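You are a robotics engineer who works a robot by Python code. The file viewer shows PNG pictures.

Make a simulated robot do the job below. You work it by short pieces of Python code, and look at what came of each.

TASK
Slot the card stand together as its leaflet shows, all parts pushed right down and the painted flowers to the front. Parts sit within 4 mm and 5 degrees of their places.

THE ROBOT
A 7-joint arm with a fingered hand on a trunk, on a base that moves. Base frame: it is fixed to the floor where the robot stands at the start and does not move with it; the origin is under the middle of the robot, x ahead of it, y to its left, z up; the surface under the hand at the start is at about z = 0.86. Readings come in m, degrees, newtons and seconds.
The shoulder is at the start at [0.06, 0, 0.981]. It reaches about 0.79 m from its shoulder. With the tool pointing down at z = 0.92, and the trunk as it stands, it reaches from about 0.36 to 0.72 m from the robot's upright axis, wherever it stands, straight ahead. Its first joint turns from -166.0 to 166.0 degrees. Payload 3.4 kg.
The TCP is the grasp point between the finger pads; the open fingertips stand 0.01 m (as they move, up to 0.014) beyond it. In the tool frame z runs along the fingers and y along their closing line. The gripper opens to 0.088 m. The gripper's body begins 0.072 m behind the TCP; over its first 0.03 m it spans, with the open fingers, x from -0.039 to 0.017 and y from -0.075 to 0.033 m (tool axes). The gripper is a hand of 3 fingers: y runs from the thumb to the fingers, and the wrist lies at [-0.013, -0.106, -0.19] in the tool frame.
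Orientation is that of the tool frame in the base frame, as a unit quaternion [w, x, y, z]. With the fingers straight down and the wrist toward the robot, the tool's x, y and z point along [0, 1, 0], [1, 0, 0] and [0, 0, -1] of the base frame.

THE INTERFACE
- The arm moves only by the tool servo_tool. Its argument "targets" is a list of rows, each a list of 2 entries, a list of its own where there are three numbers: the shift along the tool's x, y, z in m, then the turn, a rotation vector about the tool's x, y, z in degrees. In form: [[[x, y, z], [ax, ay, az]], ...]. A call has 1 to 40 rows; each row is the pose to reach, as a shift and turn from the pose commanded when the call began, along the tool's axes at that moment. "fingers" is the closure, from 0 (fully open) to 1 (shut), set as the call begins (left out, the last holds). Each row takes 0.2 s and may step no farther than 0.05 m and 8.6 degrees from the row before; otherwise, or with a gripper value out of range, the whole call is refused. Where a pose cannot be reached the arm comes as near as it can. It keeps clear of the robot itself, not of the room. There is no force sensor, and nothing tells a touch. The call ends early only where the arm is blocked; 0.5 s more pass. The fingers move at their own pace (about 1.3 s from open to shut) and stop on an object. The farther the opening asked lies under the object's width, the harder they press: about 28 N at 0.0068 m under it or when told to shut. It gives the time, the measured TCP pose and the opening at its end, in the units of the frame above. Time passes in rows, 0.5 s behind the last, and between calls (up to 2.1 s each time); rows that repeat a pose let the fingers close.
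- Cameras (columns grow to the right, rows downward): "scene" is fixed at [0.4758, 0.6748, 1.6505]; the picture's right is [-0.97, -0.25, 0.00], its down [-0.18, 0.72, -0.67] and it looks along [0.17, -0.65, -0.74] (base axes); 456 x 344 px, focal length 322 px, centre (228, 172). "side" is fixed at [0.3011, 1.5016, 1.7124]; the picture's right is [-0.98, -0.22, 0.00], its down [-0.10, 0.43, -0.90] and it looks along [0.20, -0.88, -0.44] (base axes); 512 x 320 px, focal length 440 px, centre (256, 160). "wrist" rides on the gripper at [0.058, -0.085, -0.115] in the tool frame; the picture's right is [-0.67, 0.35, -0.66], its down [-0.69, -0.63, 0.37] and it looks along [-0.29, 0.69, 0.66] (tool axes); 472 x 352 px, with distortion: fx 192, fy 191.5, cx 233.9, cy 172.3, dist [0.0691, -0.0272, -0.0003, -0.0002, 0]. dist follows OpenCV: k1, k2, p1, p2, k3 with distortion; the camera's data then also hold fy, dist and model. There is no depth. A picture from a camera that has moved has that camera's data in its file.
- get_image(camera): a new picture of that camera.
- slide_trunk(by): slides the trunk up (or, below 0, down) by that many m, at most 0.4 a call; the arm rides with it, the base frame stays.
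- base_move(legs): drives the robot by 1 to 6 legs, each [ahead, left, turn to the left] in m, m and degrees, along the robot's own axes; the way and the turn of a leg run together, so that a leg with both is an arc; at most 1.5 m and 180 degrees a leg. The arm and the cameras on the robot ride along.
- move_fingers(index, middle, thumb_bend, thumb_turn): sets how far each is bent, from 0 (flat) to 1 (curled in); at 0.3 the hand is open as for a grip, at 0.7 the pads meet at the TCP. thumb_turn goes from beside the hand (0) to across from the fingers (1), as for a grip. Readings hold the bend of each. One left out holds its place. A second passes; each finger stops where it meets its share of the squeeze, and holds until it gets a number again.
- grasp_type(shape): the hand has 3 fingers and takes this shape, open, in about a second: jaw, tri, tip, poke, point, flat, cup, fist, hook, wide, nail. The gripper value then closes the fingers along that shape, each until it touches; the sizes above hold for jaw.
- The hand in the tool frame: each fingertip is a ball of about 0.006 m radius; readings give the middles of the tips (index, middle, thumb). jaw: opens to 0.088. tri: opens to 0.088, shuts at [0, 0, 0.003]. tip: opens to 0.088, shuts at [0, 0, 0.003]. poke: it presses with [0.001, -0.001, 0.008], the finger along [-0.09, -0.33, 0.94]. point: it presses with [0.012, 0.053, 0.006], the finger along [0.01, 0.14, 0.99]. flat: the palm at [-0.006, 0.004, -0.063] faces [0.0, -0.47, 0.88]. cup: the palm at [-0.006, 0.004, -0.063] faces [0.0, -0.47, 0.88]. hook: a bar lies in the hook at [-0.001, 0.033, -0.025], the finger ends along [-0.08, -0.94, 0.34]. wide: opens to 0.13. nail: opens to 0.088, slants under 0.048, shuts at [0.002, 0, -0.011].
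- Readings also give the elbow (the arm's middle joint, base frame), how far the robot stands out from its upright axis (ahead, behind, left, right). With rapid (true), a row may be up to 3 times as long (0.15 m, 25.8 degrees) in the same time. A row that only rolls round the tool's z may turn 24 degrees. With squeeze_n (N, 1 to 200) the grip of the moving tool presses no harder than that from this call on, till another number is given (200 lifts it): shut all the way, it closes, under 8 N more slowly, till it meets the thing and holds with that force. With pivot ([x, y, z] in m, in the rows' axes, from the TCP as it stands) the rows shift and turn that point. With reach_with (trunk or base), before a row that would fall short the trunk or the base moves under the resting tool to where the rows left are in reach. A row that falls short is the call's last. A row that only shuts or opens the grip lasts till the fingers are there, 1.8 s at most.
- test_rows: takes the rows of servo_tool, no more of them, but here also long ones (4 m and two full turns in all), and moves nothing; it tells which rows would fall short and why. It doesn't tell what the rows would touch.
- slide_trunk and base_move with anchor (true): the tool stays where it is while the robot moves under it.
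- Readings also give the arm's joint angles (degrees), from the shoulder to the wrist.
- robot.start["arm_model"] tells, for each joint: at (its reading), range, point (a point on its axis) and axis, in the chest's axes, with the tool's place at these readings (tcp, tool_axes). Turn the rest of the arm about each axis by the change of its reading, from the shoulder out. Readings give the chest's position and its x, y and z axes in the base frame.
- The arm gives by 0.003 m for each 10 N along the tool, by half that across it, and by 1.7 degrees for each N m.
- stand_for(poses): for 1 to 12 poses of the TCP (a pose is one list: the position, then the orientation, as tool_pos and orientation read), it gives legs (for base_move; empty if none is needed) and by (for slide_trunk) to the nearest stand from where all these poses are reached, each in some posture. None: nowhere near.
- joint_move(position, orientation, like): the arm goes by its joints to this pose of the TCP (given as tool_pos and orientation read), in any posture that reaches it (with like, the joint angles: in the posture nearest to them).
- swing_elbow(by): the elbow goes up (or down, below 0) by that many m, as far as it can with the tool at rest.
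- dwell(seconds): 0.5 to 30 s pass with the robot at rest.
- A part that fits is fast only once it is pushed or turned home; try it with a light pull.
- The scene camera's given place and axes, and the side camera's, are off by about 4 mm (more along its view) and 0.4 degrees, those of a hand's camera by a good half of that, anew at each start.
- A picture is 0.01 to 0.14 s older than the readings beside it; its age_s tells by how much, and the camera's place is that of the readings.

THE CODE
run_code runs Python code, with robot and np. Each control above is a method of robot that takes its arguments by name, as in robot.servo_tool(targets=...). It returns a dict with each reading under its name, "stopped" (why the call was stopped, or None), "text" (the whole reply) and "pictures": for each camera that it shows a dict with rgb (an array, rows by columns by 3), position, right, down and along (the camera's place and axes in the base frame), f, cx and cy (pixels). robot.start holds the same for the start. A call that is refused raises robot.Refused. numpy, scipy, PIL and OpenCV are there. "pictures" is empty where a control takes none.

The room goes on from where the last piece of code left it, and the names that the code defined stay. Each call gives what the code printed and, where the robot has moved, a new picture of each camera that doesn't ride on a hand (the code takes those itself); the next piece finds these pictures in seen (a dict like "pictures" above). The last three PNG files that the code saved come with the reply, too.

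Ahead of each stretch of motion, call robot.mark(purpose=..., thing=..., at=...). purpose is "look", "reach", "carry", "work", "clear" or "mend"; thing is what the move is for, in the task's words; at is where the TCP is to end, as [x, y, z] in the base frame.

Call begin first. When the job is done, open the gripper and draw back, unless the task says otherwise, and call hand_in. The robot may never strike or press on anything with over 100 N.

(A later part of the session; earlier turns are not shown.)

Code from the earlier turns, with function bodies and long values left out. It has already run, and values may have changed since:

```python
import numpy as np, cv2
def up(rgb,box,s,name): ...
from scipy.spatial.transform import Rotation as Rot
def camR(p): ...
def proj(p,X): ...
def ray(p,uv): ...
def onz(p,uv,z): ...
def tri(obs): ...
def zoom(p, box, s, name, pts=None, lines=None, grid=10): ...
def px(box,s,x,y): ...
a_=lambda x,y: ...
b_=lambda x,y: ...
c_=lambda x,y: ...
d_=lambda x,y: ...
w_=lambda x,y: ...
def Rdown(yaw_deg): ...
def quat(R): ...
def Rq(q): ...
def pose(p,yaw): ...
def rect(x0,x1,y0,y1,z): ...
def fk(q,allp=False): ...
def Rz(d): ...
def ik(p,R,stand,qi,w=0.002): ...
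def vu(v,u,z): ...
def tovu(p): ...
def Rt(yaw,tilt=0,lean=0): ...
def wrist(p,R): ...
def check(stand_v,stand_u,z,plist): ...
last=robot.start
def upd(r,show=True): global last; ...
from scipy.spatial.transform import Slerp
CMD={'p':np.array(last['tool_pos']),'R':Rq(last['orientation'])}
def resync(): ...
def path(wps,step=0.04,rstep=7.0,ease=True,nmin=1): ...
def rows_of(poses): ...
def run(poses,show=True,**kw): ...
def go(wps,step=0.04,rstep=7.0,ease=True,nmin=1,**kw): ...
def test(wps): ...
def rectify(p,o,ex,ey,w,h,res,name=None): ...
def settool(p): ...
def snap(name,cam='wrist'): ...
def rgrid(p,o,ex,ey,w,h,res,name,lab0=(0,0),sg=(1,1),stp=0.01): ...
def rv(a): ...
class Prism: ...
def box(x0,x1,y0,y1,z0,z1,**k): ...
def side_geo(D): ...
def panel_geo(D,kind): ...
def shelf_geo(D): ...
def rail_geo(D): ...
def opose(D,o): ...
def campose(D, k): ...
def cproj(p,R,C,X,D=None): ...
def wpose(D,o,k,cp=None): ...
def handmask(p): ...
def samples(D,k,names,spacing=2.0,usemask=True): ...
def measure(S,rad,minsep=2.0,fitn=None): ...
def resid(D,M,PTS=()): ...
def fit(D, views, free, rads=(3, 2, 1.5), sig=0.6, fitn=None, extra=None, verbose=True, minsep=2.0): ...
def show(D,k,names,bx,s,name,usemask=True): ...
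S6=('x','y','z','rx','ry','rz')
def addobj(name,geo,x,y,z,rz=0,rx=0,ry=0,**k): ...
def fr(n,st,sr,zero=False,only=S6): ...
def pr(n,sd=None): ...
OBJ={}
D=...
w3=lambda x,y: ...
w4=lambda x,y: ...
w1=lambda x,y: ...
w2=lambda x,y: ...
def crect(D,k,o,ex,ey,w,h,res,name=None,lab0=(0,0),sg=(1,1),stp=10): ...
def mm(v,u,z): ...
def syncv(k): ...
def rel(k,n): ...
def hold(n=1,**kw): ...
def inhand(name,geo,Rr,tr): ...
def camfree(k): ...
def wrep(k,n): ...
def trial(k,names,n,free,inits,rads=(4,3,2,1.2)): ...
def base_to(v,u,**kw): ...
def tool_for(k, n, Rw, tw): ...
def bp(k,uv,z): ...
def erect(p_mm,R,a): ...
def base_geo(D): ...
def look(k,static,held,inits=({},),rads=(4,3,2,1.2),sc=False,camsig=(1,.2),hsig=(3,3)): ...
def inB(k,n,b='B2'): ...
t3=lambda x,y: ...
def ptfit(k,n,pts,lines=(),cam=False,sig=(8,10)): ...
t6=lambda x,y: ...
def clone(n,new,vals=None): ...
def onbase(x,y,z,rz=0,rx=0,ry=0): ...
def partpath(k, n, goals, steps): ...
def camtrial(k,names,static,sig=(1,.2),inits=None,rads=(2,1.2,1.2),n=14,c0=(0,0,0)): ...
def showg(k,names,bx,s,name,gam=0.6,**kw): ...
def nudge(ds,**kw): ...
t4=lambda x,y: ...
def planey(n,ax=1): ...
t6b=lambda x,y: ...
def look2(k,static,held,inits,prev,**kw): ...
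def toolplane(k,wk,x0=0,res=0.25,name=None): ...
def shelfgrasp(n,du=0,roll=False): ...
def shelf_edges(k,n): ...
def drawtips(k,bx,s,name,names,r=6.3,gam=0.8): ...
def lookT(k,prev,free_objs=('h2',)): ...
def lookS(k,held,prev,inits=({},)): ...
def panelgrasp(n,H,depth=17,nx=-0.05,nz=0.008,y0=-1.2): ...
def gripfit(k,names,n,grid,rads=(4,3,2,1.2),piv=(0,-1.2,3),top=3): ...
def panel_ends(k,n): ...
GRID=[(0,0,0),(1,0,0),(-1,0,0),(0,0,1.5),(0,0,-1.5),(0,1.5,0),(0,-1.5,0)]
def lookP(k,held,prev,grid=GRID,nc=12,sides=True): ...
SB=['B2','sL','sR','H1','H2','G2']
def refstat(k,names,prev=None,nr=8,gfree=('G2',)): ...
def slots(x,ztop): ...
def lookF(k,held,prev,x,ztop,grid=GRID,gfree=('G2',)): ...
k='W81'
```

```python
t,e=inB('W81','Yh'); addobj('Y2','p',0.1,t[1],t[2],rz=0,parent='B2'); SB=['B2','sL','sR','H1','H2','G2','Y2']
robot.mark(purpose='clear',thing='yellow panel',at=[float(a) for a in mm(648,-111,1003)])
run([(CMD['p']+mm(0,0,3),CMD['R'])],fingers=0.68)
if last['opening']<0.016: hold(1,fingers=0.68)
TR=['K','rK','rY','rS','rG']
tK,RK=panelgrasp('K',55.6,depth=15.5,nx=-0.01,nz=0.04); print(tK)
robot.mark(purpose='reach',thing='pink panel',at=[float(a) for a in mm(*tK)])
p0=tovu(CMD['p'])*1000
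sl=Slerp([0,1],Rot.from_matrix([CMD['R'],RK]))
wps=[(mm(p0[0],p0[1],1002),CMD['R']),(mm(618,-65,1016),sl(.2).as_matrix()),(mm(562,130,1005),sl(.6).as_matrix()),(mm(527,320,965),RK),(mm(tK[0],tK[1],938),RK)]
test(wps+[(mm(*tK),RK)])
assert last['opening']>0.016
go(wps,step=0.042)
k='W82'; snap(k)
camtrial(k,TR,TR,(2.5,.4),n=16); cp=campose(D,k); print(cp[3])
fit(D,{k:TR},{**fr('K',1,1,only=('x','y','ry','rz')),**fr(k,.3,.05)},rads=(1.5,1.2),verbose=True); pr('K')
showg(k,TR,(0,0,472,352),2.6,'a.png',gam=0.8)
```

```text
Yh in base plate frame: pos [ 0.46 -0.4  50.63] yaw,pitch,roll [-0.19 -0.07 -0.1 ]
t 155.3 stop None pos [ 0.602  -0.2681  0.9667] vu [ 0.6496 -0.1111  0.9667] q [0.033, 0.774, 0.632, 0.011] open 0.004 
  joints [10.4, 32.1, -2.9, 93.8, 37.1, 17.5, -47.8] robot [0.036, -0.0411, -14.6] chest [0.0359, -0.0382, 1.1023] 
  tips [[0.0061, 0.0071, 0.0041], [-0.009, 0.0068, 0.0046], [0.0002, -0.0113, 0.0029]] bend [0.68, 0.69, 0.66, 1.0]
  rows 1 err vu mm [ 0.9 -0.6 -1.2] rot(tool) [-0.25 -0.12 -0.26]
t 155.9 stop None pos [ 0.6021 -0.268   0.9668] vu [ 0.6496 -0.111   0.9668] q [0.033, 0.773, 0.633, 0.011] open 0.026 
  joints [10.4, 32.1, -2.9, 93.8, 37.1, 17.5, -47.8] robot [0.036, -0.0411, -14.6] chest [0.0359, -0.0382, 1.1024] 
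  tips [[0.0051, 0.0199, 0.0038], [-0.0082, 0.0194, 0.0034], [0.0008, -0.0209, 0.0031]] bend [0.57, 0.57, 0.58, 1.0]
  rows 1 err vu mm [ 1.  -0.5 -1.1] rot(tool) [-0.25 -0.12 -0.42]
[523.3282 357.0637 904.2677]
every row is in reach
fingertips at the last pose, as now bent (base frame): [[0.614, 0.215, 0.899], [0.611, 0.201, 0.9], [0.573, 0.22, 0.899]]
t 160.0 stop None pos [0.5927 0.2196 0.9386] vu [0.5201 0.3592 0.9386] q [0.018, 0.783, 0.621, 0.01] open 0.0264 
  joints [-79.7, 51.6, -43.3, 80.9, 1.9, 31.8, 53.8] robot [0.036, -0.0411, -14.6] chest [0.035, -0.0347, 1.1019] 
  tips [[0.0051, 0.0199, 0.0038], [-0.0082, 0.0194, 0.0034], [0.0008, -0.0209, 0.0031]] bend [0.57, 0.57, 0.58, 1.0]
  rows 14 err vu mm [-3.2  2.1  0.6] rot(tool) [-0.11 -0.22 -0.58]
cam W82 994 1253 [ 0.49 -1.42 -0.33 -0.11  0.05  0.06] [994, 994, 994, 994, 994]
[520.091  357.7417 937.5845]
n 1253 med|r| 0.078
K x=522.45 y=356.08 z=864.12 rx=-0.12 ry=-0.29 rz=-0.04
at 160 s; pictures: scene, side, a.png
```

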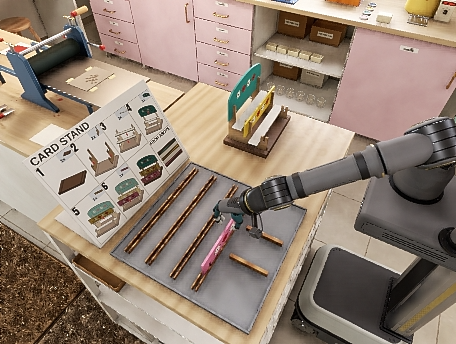

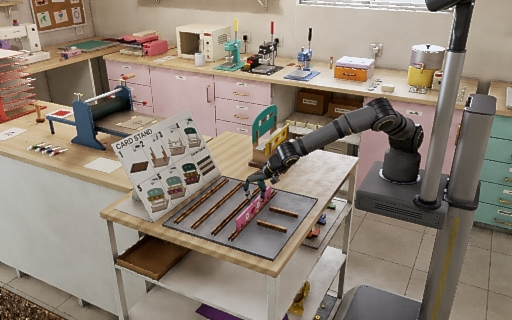

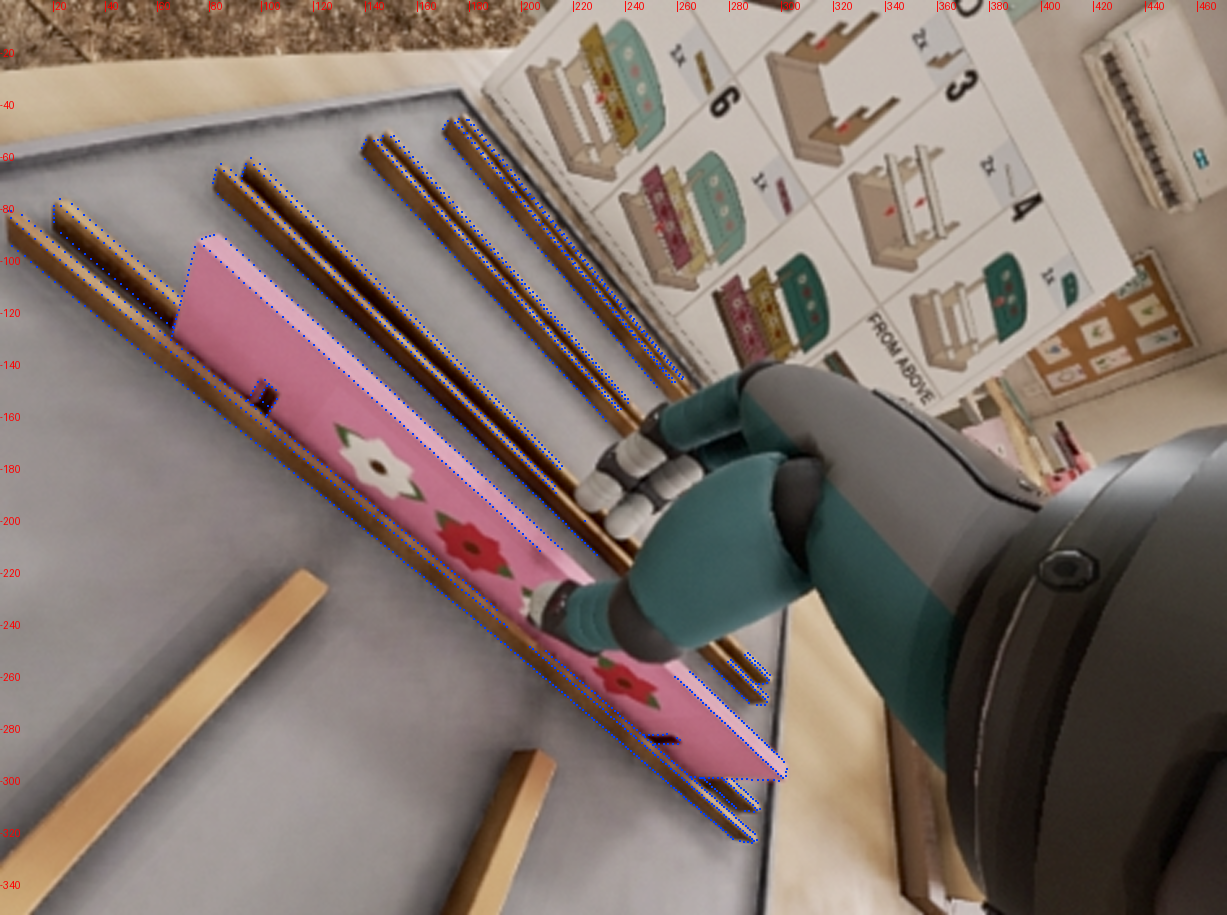

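```python
syncv(k)
tK,RK=panelgrasp('K',55.6,depth=16,nx=-0.01,nz=0.04)
go([(mm(tK[0],tK[1],925),RK),(mm(*tK),RK)],step=0.02,fingers=0.77)
hold(1,fingers=1.0)
k='W83'; snap(k)
camtrial(k,TR,[n for n in TR if n!='K'],(2,.3),c0=[D['W82.'+a] for a in 'xyz'],n=8); cp=campose(D,k); print(cp[3])
trial(k,TR,'K',fr('K',2,2),[{},{'ry':1.5},{'ry':-1.5}],(3,2,1.2))
print(np.round(rel(k,'K')[1],2),np.round(rel(k,'K')[0],3))
showg(k,TR,(0,0,472,352),2.6,'a.png',gam=0.8)
```

```text
t 161.0 stop None pos [0.5975 0.2163 0.9046] vu [0.5256 0.3572 0.9046] q [0.02, 0.787, 0.616, 0.012] open 0.02 
  joints [-78.6, 56.1, -42.6, 80.6, 2.6, 28.1, 55.9] robot [0.036, -0.0411, -14.6] chest [0.0351, -0.0347, 1.1019] 
  tips [[0.0048, 0.0155, 0.0031], [-0.0095, 0.0165, 0.0028], [0.0004, -0.0148, 0.0016]] bend [0.61, 0.61, 0.61, 1.0]
  rows 3 err vu mm [2.1 0.  0.8] rot(tool) [-0.07 -0.19  0.12]
t 162.6 stop None pos [0.5973 0.2163 0.9044] vu [0.5254 0.3571 0.9044] q [0.02, 0.786, 0.618, 0.013] open 0.0029 
  joints [-78.6, 56.1, -42.6, 80.6, 2.6, 28.1, 55.9] robot [0.036, -0.0411, -14.6] chest [0.035, -0.0347, 1.1019] 
  tips [[0.0053, 0.0048, 0.0027], [-0.0097, 0.0066, 0.0027], [0.0005, -0.0081, 0.0024]] bend [0.7, 0.7, 0.68, 1.0]
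  rows 1 err vu mm [ 1.9 -0.   0.6] rot(tool) [-0.14 -0.09 -0.12]
cam W83 779 999 [ 0.51 -0.87 -0.61 -0.01  0.07  0.03] [777, 777, 777, 777, 777]
[525.9706 355.2082 903.8152]
{} 77.4 229 [522.69, 356.17, 863.45, 1.81, 2.64, 0.06]
{'ry': 1.5} 130.3 189 [522.49, 355.99, 864.94, 0.17, 4.13, 0.01]
{'ry': -1.5} 71.4 118 [522.6, 356.02, 861.83, 1.16, 2.83, 0.07]
[ 0.97 -5.3  38.67] [[-0.009  1.    -0.007]
 [ 0.993  0.009  0.119]
 [ 0.119 -0.006 -0.993]]
at 163 s; pictures: scene, side, a.png
```

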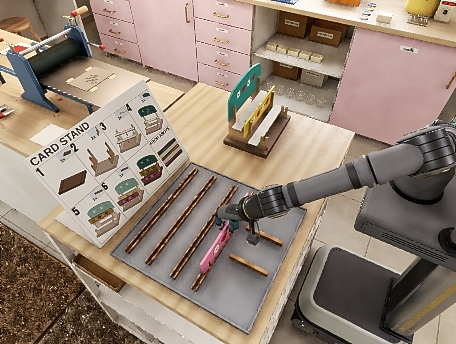

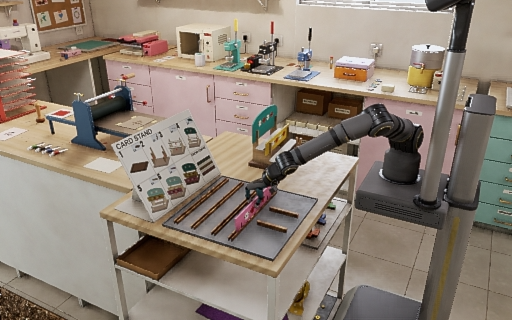

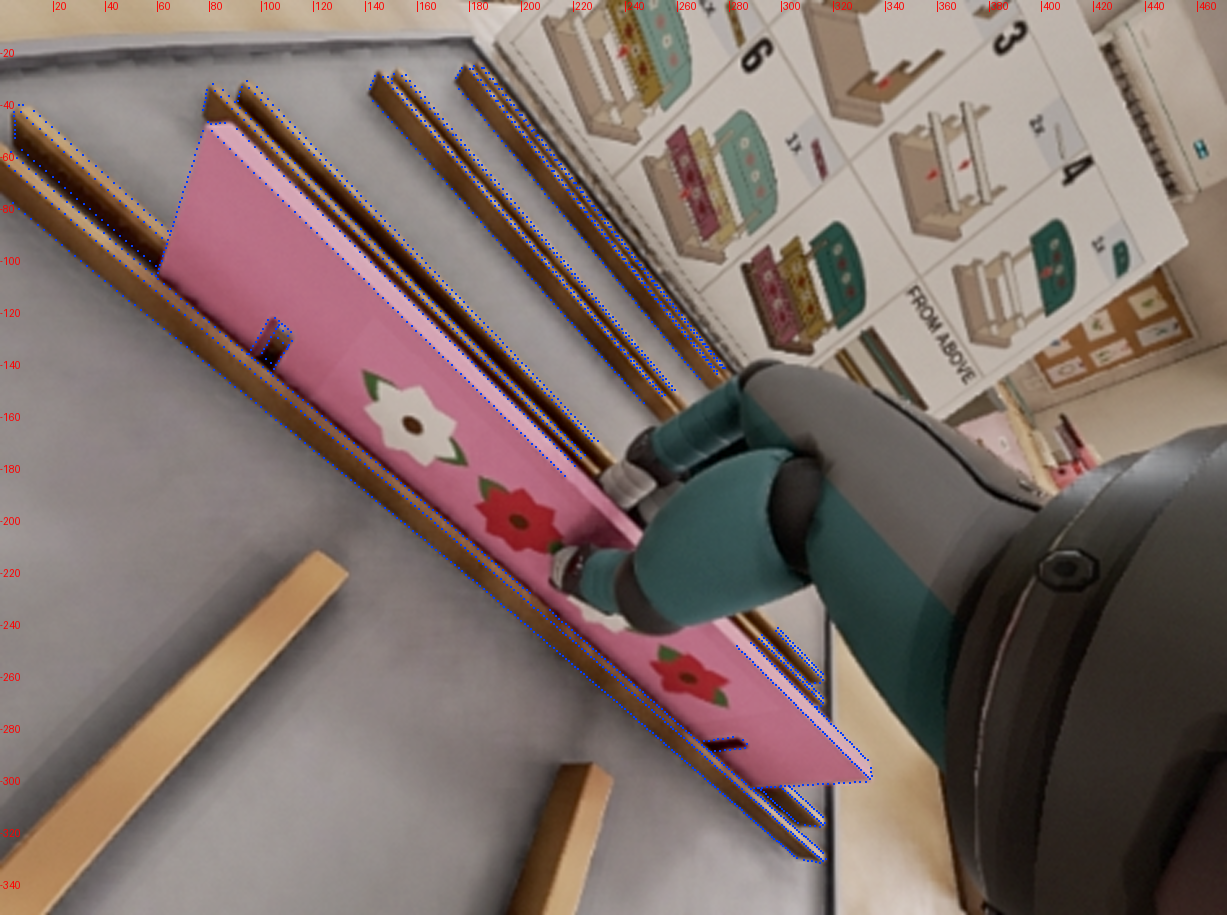

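```python
Rr,tr=rel('W83','K'); Q=rv([-3.0,0,0]); piv=np.array([0,-1.2,3.])
cand=[rv([s,0,0]) for s in (-3,3)]; Q=min(cand,key=lambda q:abs((q@Rr)[2,0]-0.066))
inhand('Kh','p',Q@Rr,Q@(tr-piv)+piv); print(np.round(opose(D,OBJ['Kh'])[0],3))
syncv('W83'); p0=tovu(CMD['p'])*1000
pf,Rf=tool_for('W83','Kh',*onbase(-62,0,5.7))
robot.mark(purpose='carry',thing='pink panel',at=[float(a) for a in pf])
ph,Rh=tool_for('W83','Kh',*onbase(-63,0,73)); print(tovu(ph))
sl=Slerp([0,1],Rot.from_matrix([CMD['R'],Rh]))
wps=[(mm(p0[0]-1,p0[1],p0[2]+25),CMD['R']),(mm(530,330,972),sl(.2).as_matrix()),(mm(545,230,998),sl(.6).as_matrix()),(mm(562,100,1000),Rh),(mm(577,-50,997),Rh),(ph,Rh)]
test(wps+[(pf,Rf)])
go(wps,step=0.036)
k='W84'; snap(k)
for a in S6: D[k+'.'+a]=0.
gripfit(k,['Kh'],'Kh',[(a,b,c) for a in (-2,0,2) for b in (-1.5,1.5) for c in (-6,-4,-2,0,2,4)],top=3)
camtrial(k,SB+['Kh'],SB,(2.5,.4),n=20); inB(k,'Kh')
showg(k,SB+['Kh'],(0,0,400,352),3,'a.png',gam=0.8)
```

```text
[[-0.009  1.    -0.007]
 [ 0.998  0.009  0.067]
 [ 0.067 -0.007 -0.998]]
[ 0.5851 -0.1131  0.9888]
every row is in reach
fingertips at the last pose, as now bent (base frame): [[0.544, -0.251, 0.915], [0.541, -0.266, 0.915], [0.53, -0.253, 0.915]]
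t 167.0 stop None pos [ 0.5362 -0.2539  0.9844] vu [ 0.5823 -0.1136  0.9844] q [0.026, 0.78, 0.625, 0.018] open 0.0017 
  joints [23.9, 18.3, 9.5, 111.6, 37.2, 13.9, -51.3] robot [0.036, -0.0411, -14.6] chest [0.0357, -0.037, 1.1019] 
  tips [[0.0053, 0.0048, 0.0027], [-0.0097, 0.0066, 0.0027], [0.0005, -0.0081, 0.0024]] bend [0.7, 0.7, 0.68, 1.0]
  rows 16 err vu mm [-2.8 -0.5 -4.4] rot(tool) [0.21 0.15 0.4 ]
Kh (2, -1.5, 2) 406 506 [ 1.   -3.75 39.13] normal [-0.0049  0.9969  0.0788] long [ 0.9998  0.0063 -0.0171]
Kh (0, 1.5, -2) 403 503 [ 1.   -3.75 39.12] normal [-0.0049  0.9969  0.0788] long [ 0.9998  0.0062 -0.0171]
Kh (-2, 1.5, -2) 403 503 [ 1.   -3.75 39.12] normal [-0.0049  0.9969  0.0787] long [ 0.9998  0.0062 -0.0172]
cam W84 605 942 [-0.15 -0.69 -0.49 -0.47  0.11  0.06] [602, 602, 602, 602, 602]
Kh in base plate frame: pos [-67.09   0.02  67.89] yaw,pitch,roll [-0.32  0.45  0.83]
at 167 s; pictures: scene, side, a.png
```

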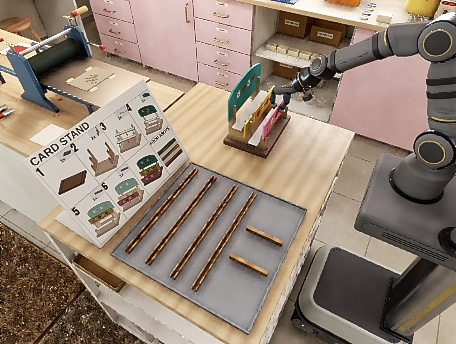

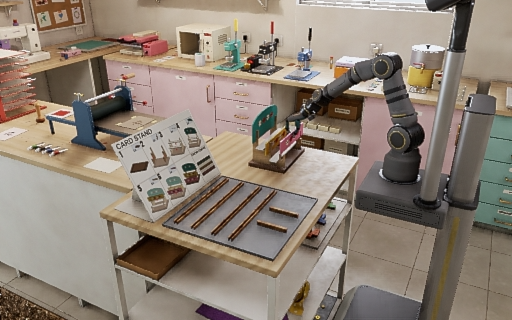

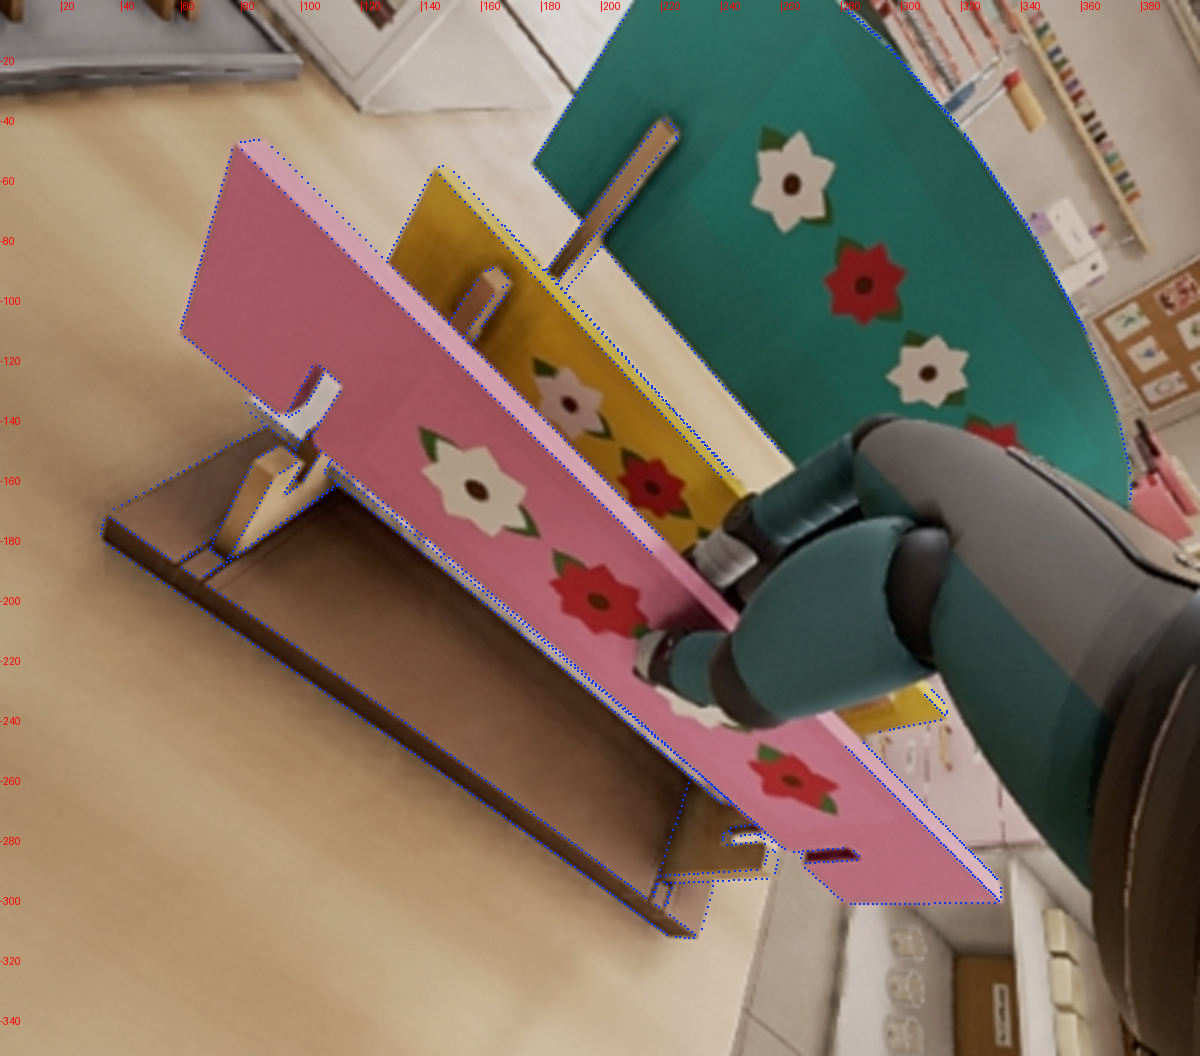

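```python
GF=('G2','Y2')
refstat(k,SB+['Kh'],gfree=GF); inB(k,'Kh'); panel_ends(k,'Kh'); sp=slots(-62,55.7)
syncv(k); c=sp.mean(0)
run(partpath(k,'Kh',[onbase(c[0],c[1],60)],[[0.6,1.0]]))
sp=lookF('W85','Kh','W84',-62,55.7,gfree=GF); k='W85'
showg(k,SB+['Kh'],(30,80,170,220),7,'a.png',gam=0.8)
showg(k,SB+['Kh'],(190,240,340,352),7,'b.png',gam=0.8)
```

```text
static [(828, 992), (828, 992), (827, 991), (826, 992)]
B2 x=647.16 y=-110.69 z=876.81 rx=0.00 ry=0.00 rz=1.60
sL x=0.62 y=99.55 z=-14.31 rx=-0.24 ry=-0.13 rz=-0.13
sR x=0.24 y=-99.62 z=-14.30 rx=0.48 ry=0.03 rz=0.00
G2 x=61.88 y=-0.13 z=96.60 rx=0.03 ry=0.24 rz=0.07
Y2 x=0.46 y=-0.36 z=51.02 rx=-0.02 ry=0.35 rz=-0.01
W84 x=0.34 y=-0.45 z=0.46 rx=-0.08 ry=0.05 rz=0.00
Kh in base plate frame: pos [-66.84   0.17  68.84] yaw,pitch,roll [-0.25  0.84  0.76]
  notch 100 mouth [-66.4 100.2  70.2] top [-66.   99.8  95.2]
  notch -100 mouth [-67.3 -99.8  67.5] top [ -66.9 -100.2   92.5]
  slot tops [[-61.5, 100.0, 55.5], [-61.7, -100.2, 55.7]]
t 167.8 stop None pos [ 0.5404 -0.254   0.9751] vu [ 0.5864 -0.1127  0.9751] q [0.036, 0.777, 0.628, 0.019] open 0.0017 
  joints [25.8, 20.3, 12.0, 111.2, 39.1, 11.4, -54.5] robot [0.036, -0.0411, -14.6] chest [0.0358, -0.0369, 1.1019] 
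  tips [[0.0053, 0.0048, 0.0027], [-0.0097, 0.0066, 0.0027], [0.0005, -0.0081, 0.0024]] bend [0.7, 0.7, 0.68, 1.0]
  rows 2 err vu mm [ 0.2  0.2 -1. ] rot(tool) [-0.07  0.13 -0.27]
Kh (1, 0, 0) 323 397 [ 0.98 -3.8  39.18] normal [-0.0044  0.9968  0.0804] long [ 0.9998  0.0058 -0.0167]
static [(897, 1045), (896, 1044), (895, 1043), (895, 1043)]
B2 x=647.13 y=-110.70 z=876.81 rx=0.00 ry=0.00 rz=1.59
sL x=0.68 y=99.57 z=-14.31 rx=-0.32 ry=-0.13 rz=-0.13
sR x=0.50 y=-99.62 z=-14.30 rx=0.52 ry=0.03 rz=0.00
G2 x=62.02 y=-0.02 z=96.38 rx=-0.02 ry=0.45 rz=0.18
Y2 x=0.63 y=-0.24 z=50.89 rx=-0.10 ry=0.42 rz=-0.00
W85 x=0.51 y=0.11 z=-0.23 rx=-0.01 ry=0.02 rz=-0.00
tool [ 587.6602 -112.4211  975.5719]
Kh in base plate frame: pos [-60.34   0.25  59.4 ] yaw,pitch,roll [0.19 0.3  0.03]
  notch 100 mouth [-60.7 100.3  59.5] top [-60.5 100.2  84.5]
  notch -100 mouth [-60.  -99.7  59.3] top [-59.9 -99.8  84.3]
  slot tops [[-61.5, 100.1, 55.5], [-61.5, -100.3, 55.7]]
at 168 s; pictures: scene, side, a.png, b.png
```

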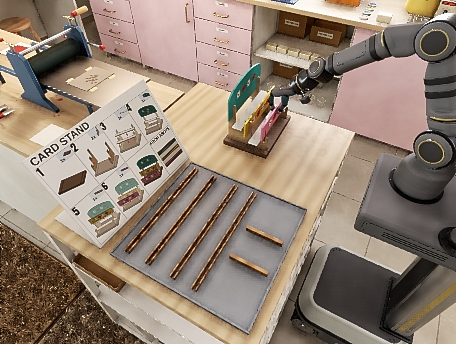

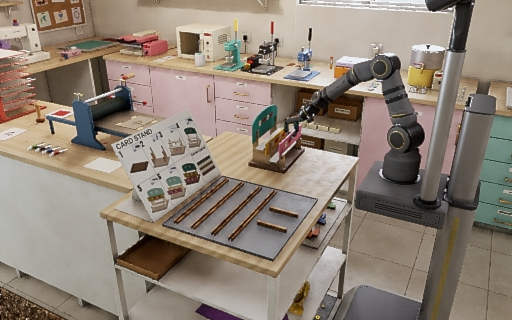

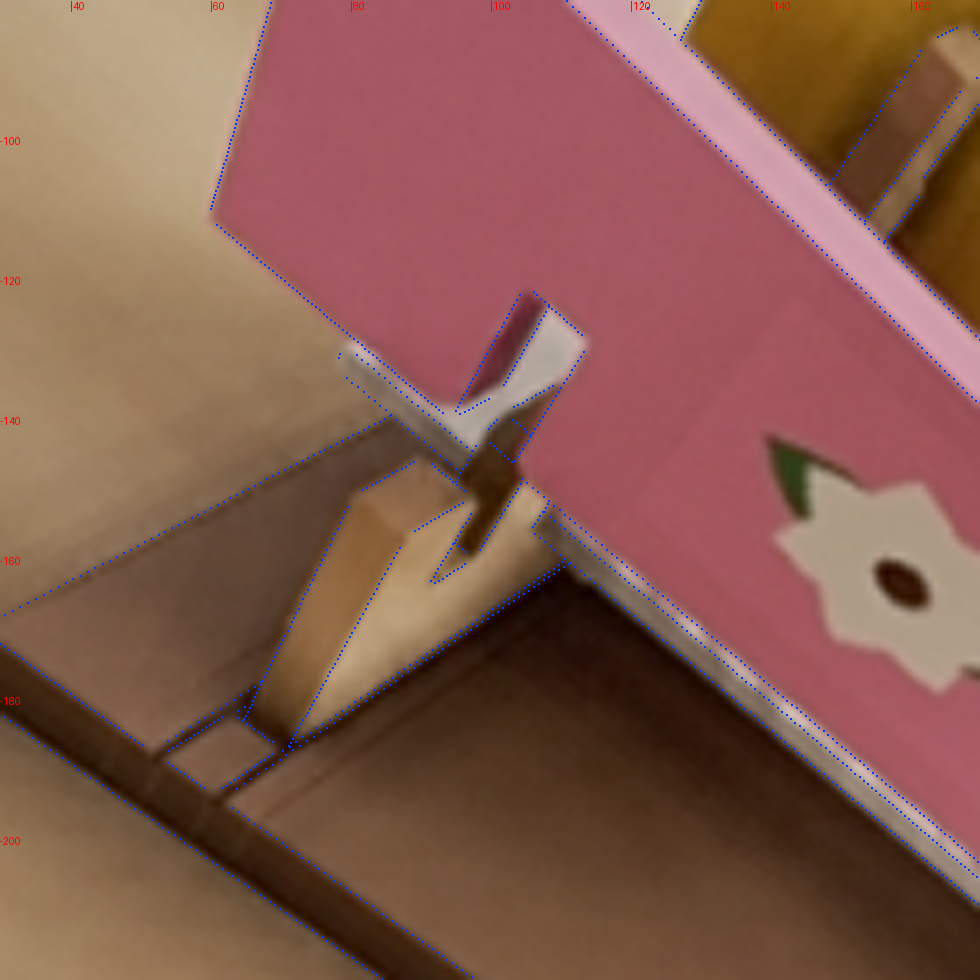

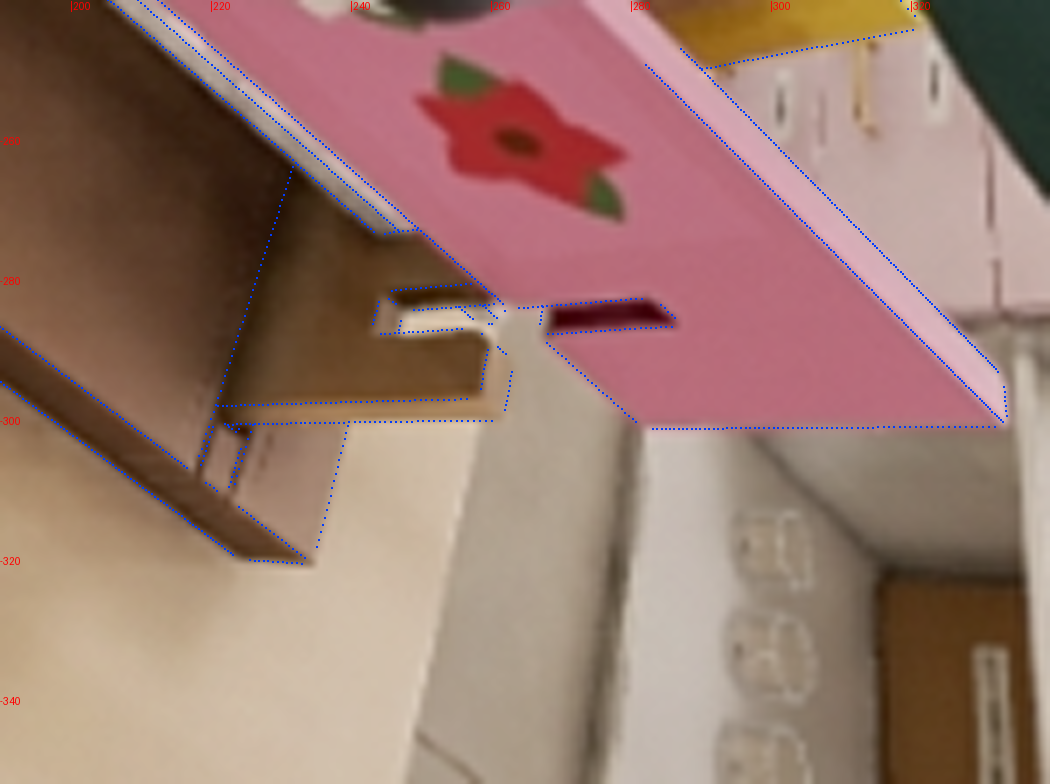

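```python
syncv(k)
run(partpath(k,'Kh',[onbase(-61.5,-0.1,57),onbase(-61.5,-0.1,34.5)],[[1.0],[0.3,0.7,1.0]]))
sp=lookF('W86','Kh','W85',-62,55.7,gfree=GF); k='W86'
showg(k,SB+['Kh'],(30,60,170,200),7,'a.png',gam=0.8)
showg(k,SB+['Kh'],(200,240,350,352),7,'b.png',gam=0.8)
```

```text
t 168.9 stop None pos [ 0.5391 -0.2535  0.9516] vu [ 0.585  -0.1125  0.9516] q [0.037, 0.778, 0.627, 0.022] open 0.0017 
  joints [33.3, 24.1, 20.2, 112.4, 43.2, 6.5, -61.6] robot [0.036, -0.0411, -14.6] chest [0.0357, -0.0371, 1.1019] 
  tips [[0.0053, 0.0048, 0.0027], [-0.0097, 0.0066, 0.0027], [0.0005, -0.0081, 0.0024]] bend [0.7, 0.7, 0.68, 1.0]
  rows 4 err vu mm [-1.3  0.3  0.9] rot(tool) [-0.28  0.3  -0.13]
Kh (0, 0, 1.5) 388 460 [ 0.79 -4.75 39.21] normal [-0.0083  0.9943  0.1063] long [ 0.9999  0.009  -0.0059]
static [(854, 1017), (853, 1016), (853, 1016), (853, 1016)]
B2 x=647.04 y=-110.72 z=876.81 rx=0.00 ry=0.00 rz=1.56
sL x=0.69 y=99.62 z=-14.31 rx=-0.30 ry=-0.13 rz=-0.13
sR x=0.56 y=-99.68 z=-14.30 rx=0.29 ry=0.03 rz=0.00
G2 x=61.96 y=-0.14 z=96.18 rx=0.03 ry=0.59 rz=0.29
Y2 x=0.98 y=-0.13 z=50.80 rx=-0.09 ry=0.22 rz=-0.04
W86 x=1.49 y=0.26 z=-0.70 rx=0.06 ry=-0.04 rz=-0.05
tool [ 586.902  -113.5208  952.218 ]
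Kh in base plate frame: pos [-61.71  -0.93  35.93] yaw,pitch,roll [-0.06  1.4  -0.4 ]
  notch 100 mouth [-61.6  99.1  35.2] top [-61.   99.2  60.2]
  notch -100 mouth [ -61.8 -100.9   36.6] top [ -61.2 -100.8   61.6]
  slot tops [[-61.5, 100.1, 55.5], [-61.4, -100.0, 55.7]]
at 169 s; pictures: scene, side, a.png, b.png
```

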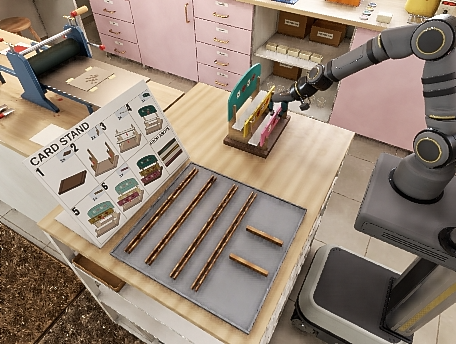

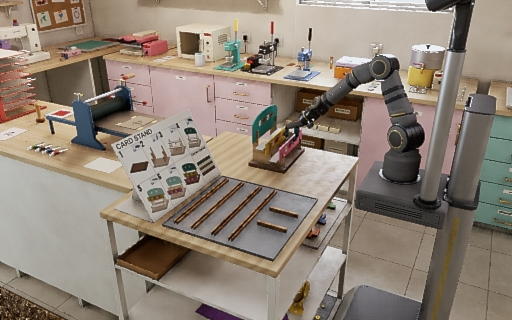

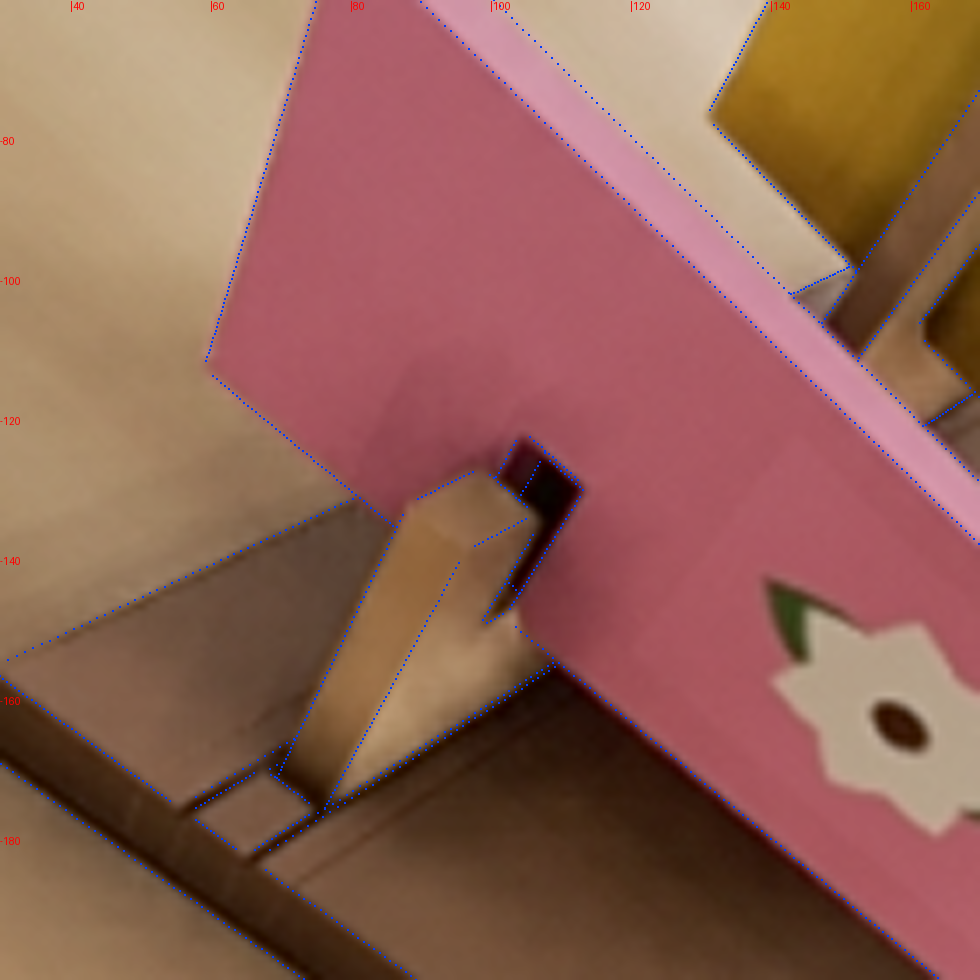

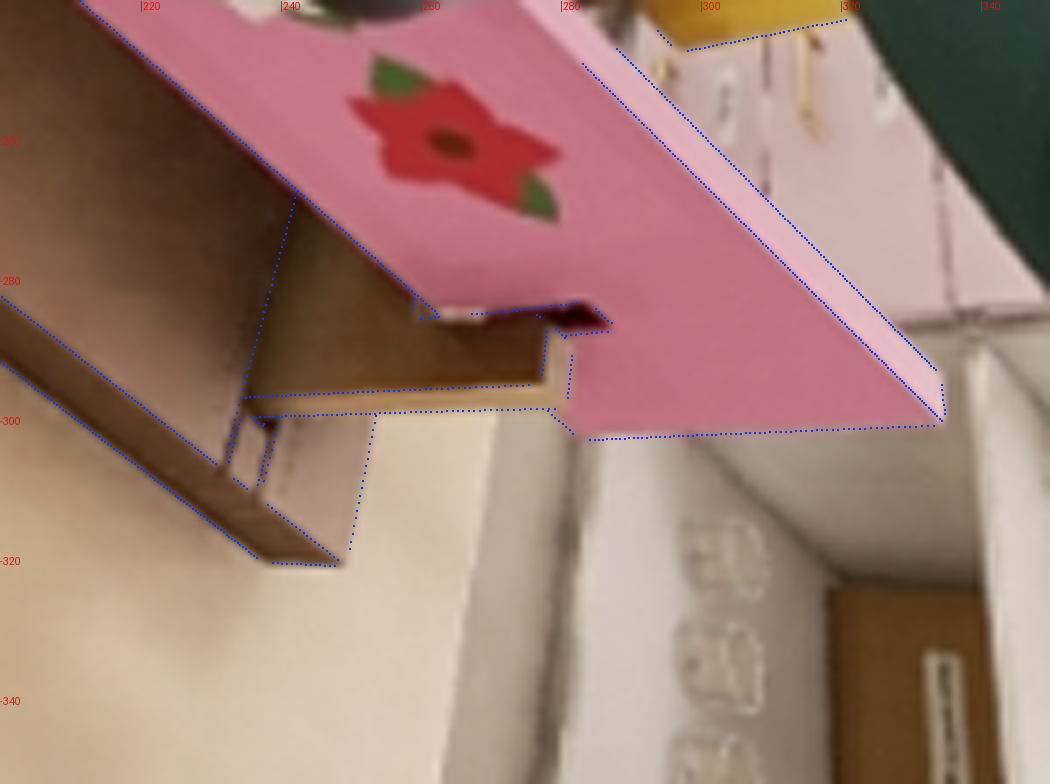

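```python
nudge([(-0.6,0.9,-2.5),(-0.7,0.9,-7),(-0.7,0.9,-13)])
sp=lookF('W87','Kh','W86',-62,55.7,gfree=GF); k='W87'
```

```text
t 169.8 stop None pos [ 0.54   -0.2539  0.9397] vu [ 0.586  -0.1127  0.9397] q [0.037, 0.778, 0.627, 0.022] open 0.0017 
  joints [36.7, 26.6, 24.1, 112.7, 43.7, 3.9, -63.8] robot [0.036, -0.0411, -14.6] chest [0.0356, -0.037, 1.1019] 
  tips [[0.0053, 0.0048, 0.0027], [-0.0097, 0.0066, 0.0027], [0.0005, -0.0081, 0.0024]] bend [0.7, 0.7, 0.68, 1.0]
  rows 3 err vu mm [ 0.4 -0.7  2. ] rot(tool) [-0.28  0.3  -0.13]
Kh (1, 0, 0) 368 439 [ 0.77 -4.27 39.4 ] normal [-0.0086  0.9956  0.0934] long [ 1.      0.0089 -0.0028]
static [(820, 1058), (802, 1058), (798, 1059), (644, 1008)]
B2 x=646.98 y=-110.75 z=876.81 rx=0.00 ry=0.00 rz=1.58
sL x=0.67 y=99.62 z=-14.31 rx=-0.12 ry=-0.13 rz=-0.13
sR x=0.59 y=-99.80 z=-14.30 rx=0.47 ry=0.03 rz=0.00
G2 x=61.81 y=-0.58 z=96.03 rx=-0.15 ry=0.43 rz=0.32
Y2 x=1.05 y=-0.35 z=50.80 rx=-0.16 ry=0.28 rz=-0.07
W87 x=0.94 y=0.46 z=1.93 rx=0.09 ry=0.01 rz=0.02
tool [ 586.6254 -112.9823  939.1846]
Kh in base plate frame: pos [-61.43  -0.38  22.75] yaw,pitch,roll [-0.13  0.68 -0.63]
  notch 100 mouth [-61.2  99.6  21.7] top [-60.9  99.9  46.7]
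  notch -100 mouth [ -61.6 -100.4   23.8] top [ -61.4 -100.1   48.8]
  slot tops [[-61.5, 99.9, 55.5], [-61.4, -100.4, 55.7]]
at 170 s; pictures: scene, side
```

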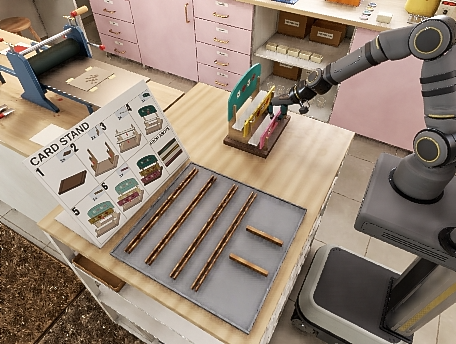

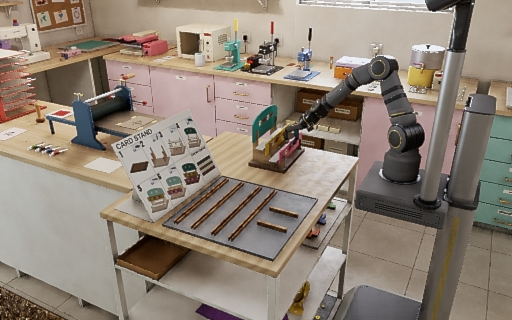

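```python
robot.mark(purpose='work',thing='pink panel',at=[float(a) for a in CMD['p']+mm(0,0,-20.5)])
nudge([(-0.1,0.1,-6),(-0.2,0.2,-12),(-0.2,0.2,-16.5),(-0.2,0.2,-20.5)])
sp=lookF('W88','Kh','W87',-62,55.7,gfree=GF); k='W88'
showg(k,SB+['Kh'],(30,40,170,180),7,'a.png',gam=0.8)
showg(k,SB+['Kh'],(200,240,350,352),7,'b.png',gam=0.8)
```

```text
t 171.0 stop None pos [ 0.5393 -0.2539  0.9204] vu [ 0.5853 -0.1128  0.9204] q [0.039, 0.778, 0.626, 0.022] open 0.0021 
  joints [41.7, 30.8, 29.9, 113.0, 42.6, -0.3, -65.9] robot [0.036, -0.0411, -14.6] chest [0.0352, -0.036, 1.1024] 
  tips [[0.0053, 0.0048, 0.0027], [-0.0097, 0.0066, 0.0027], [0.0005, -0.0081, 0.0024]] bend [0.7, 0.7, 0.68, 1.0]
  rows 4 err vu mm [-0.1 -1.1  3.2] rot(tool) [-0.46  0.15 -0.04]
Kh (0, 0, 1.5) 376 454 [ 0.84 -3.82 38.33] normal [-0.0066  0.9961  0.0878] long [ 0.9999  0.0076 -0.0111]
static [(964, 1198), (964, 1200), (964, 1198), (964, 1198)]
B2 x=646.98 y=-110.71 z=876.81 rx=0.00 ry=0.00 rz=1.57
sL x=0.71 y=99.54 z=-14.31 rx=-0.13 ry=-0.13 rz=-0.13
sR x=0.56 y=-99.94 z=-14.30 rx=0.27 ry=0.03 rz=0.00
G2 x=61.69 y=-0.43 z=96.07 rx=-0.02 ry=0.35 rz=0.37
Y2 x=0.68 y=-0.44 z=50.97 rx=-0.14 ry=0.35 rz=-0.16
W88 x=0.03 y=-0.61 z=-0.01 rx=0.14 ry=0.06 rz=-0.01
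tool [ 585.8107 -113.2142  921.1273]
Kh in base plate frame: pos [-61.77  -0.52   5.79] yaw,pitch,roll [-0.05  0.17 -0.1 ]
  notch 100 mouth [-61.7  99.5   5.6] top [-61.6  99.5  30.6]
  notch -100 mouth [ -61.9 -100.5    6. ] top [ -61.8 -100.5   31. ]
  slot tops [[-61.5, 99.8, 55.5], [-61.4, -100.3, 55.7]]
at 171 s; pictures: scene, side, a.png, b.png
```

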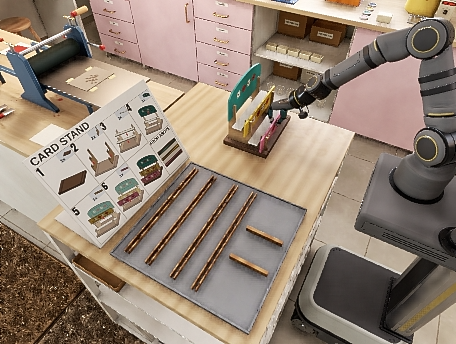

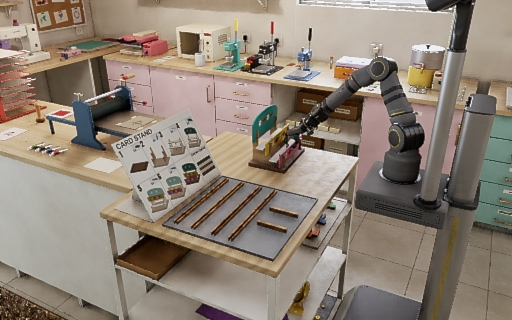

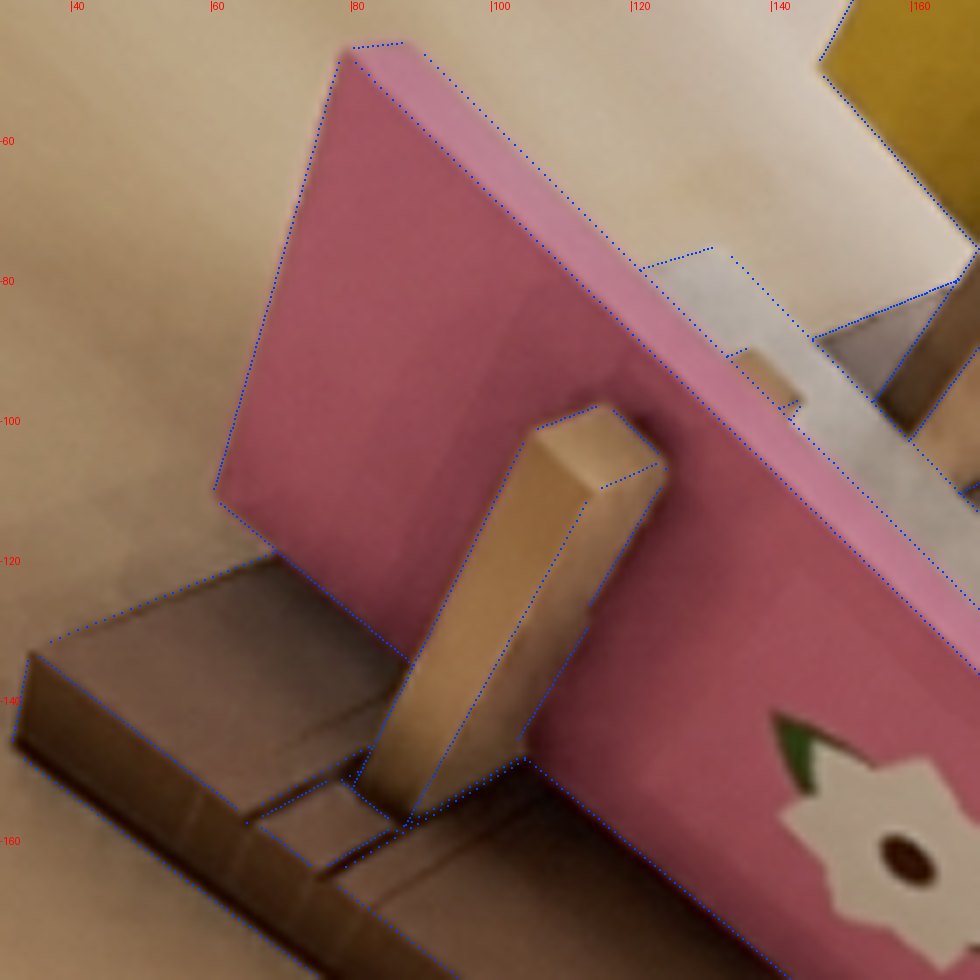

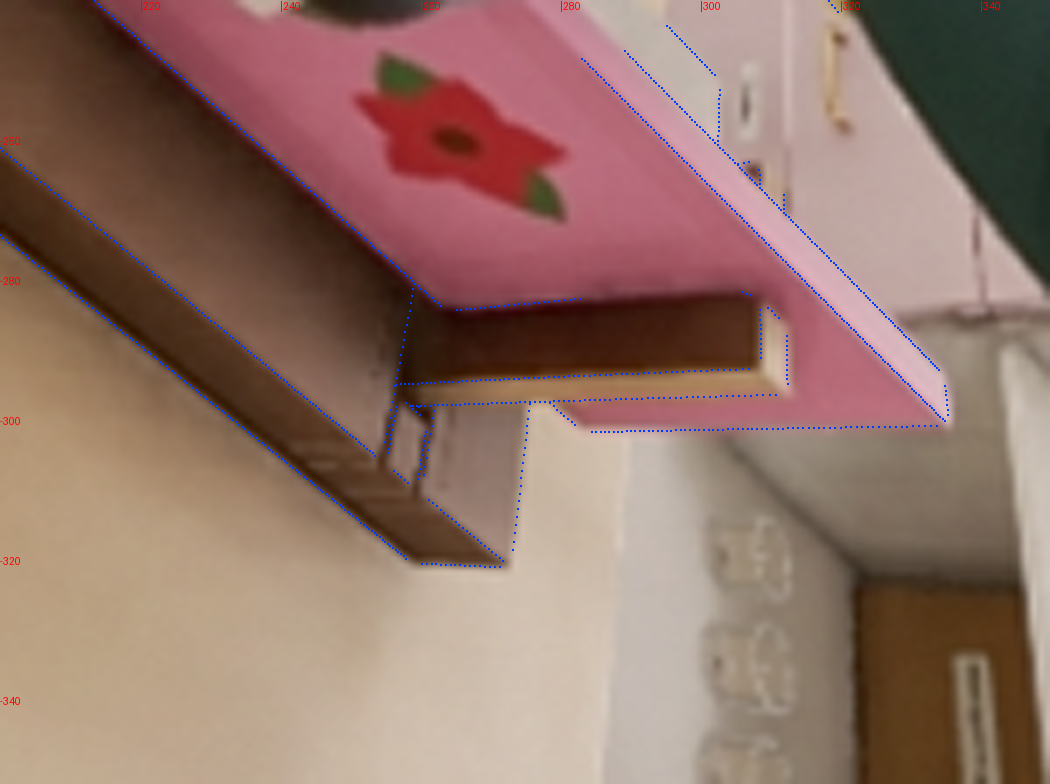

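```python
t,e=inB('W88','Kh'); addobj('K2','p',t[0],t[1],t[2],rz=0,parent='B2'); SB=['B2','sL','sR','H1','H2','G2','Y2','K2']
robot.mark(purpose='clear',thing='pink panel',at=[float(a) for a in mm(480,-110,1040)])
run([(CMD['p']+mm(0,0,3.5),CMD['R'])],fingers=0.68)
if last['opening']<0.016: hold(1,fingers=0.68)
assert last['opening']>0.016
p0=tovu(CMD['p'])*1000
go([(mm(p0[0],p0[1],p0[2]+34),CMD['R']),(mm(562,-112,990),CMD['R'])],step=0.03)
k='W89'; snap(k)
go([(mm(480,-110,1040),CMD['R'])],step=0.04,fingers=0.0)
snap('W90')
for k in ('W89','W90'):
    for a in S6: D[k+'.'+a]=0.
    camtrial(k,SB,SB,(2.5,.4),n=14)
showg('W89',SB,(0,0,400,352),3,'a.png',gam=0.8)
showg('W90',SB,(0,0,400,352),3,'b.png',gam=0.8)
```

```text
Kh in base plate frame: pos [-61.77  -0.52   5.79] yaw,pitch,roll [-0.05  0.17 -0.1 ]
t 171.7 stop None pos [ 0.5375 -0.2543  0.9202] vu [ 0.5837 -0.1137  0.9202] q [0.037, 0.777, 0.627, 0.022] open 0.0058 
  joints [42.0, 30.6, 30.0, 113.3, 42.5, -0.1, -65.9] robot [0.036, -0.0411, -14.6] chest [0.0349, -0.0372, 1.102] 
  tips [[0.0051, 0.0079, 0.0043], [-0.0101, 0.0084, 0.0025], [-0.0004, -0.0105, 0.0023]] bend [0.68, 0.68, 0.66, 1.0]
  rows 1 err vu mm [-1.7 -1.9 -0.5] rot(tool) [-0.29  0.3  -0.2 ]
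t 172.6 stop None pos [ 0.5375 -0.254   0.9205] vu [ 0.5836 -0.1134  0.9205] q [0.037, 0.777, 0.627, 0.022] open 0.0297 
  joints [41.8, 30.5, 30.0, 113.3, 42.5, -0.1, -65.9] robot [0.036, -0.0411, -14.6] chest [0.0348, -0.0372, 1.1021] 
  tips [[0.0049, 0.02, 0.0038], [-0.0091, 0.0196, 0.003], [0.0, -0.0209, 0.0018]] bend [0.57, 0.57, 0.56, 1.0]
  rows 1 err vu mm [-1.8 -1.7 -0.2] rot(tool) [-0.29  0.3  -0.2 ]
t 174.0 stop None pos [ 0.5174 -0.2489  0.9932] vu [ 0.5628 -0.1134  0.9932] q [0.038, 0.778, 0.627, 0.023] open 0.0298 
  joints [27.0, 13.7, 11.5, 117.0, 45.8, 13.2, -60.9] robot [0.036, -0.0411, -14.6] chest [0.0358, -0.0373, 1.1022] 
  tips [[0.0049, 0.02, 0.0038], [-0.0091, 0.0196, 0.003], [0.0, -0.0209, 0.0018]] bend [0.57, 0.57, 0.56, 1.0]
  rows 4 err vu mm [ 0.8 -1.4  3.2] rot(tool) [-0.44  0.31 -0.13]
t 175.2 stop None pos [ 0.4381 -0.2273  1.0413] vu [ 0.4807 -0.112   1.0413] q [0.039, 0.779, 0.626, 0.022] open 0.0878 
  joints [31.2, -8.5, 9.6, 131.9, 45.8, 23.0, -61.2] robot [0.036, -0.0411, -14.6] chest [0.0355, -0.037, 1.1022] 
  tips [[0.0048, 0.049, 0.0014], [-0.0084, 0.0496, 0.0037], [-0.0001, -0.0502, 0.0014]] bend [0.3, 0.3, 0.33, 0.97]
  rows 4 err vu mm [ 0.7 -2.   1.3] rot(tool) [-0.46  0.15  0.03]
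cam W89 915 1182 [ 0.31  0.05  1.23 -0.    0.1  -0.02] [915, 915, 915, 915, 915]
cam W90 561 713 [ 1.55 -0.56  1.55  0.17 -0.02 -0.11] [561, 561, 561, 561, 561]
at 175 s; pictures: scene, side, a.png, b.png
```

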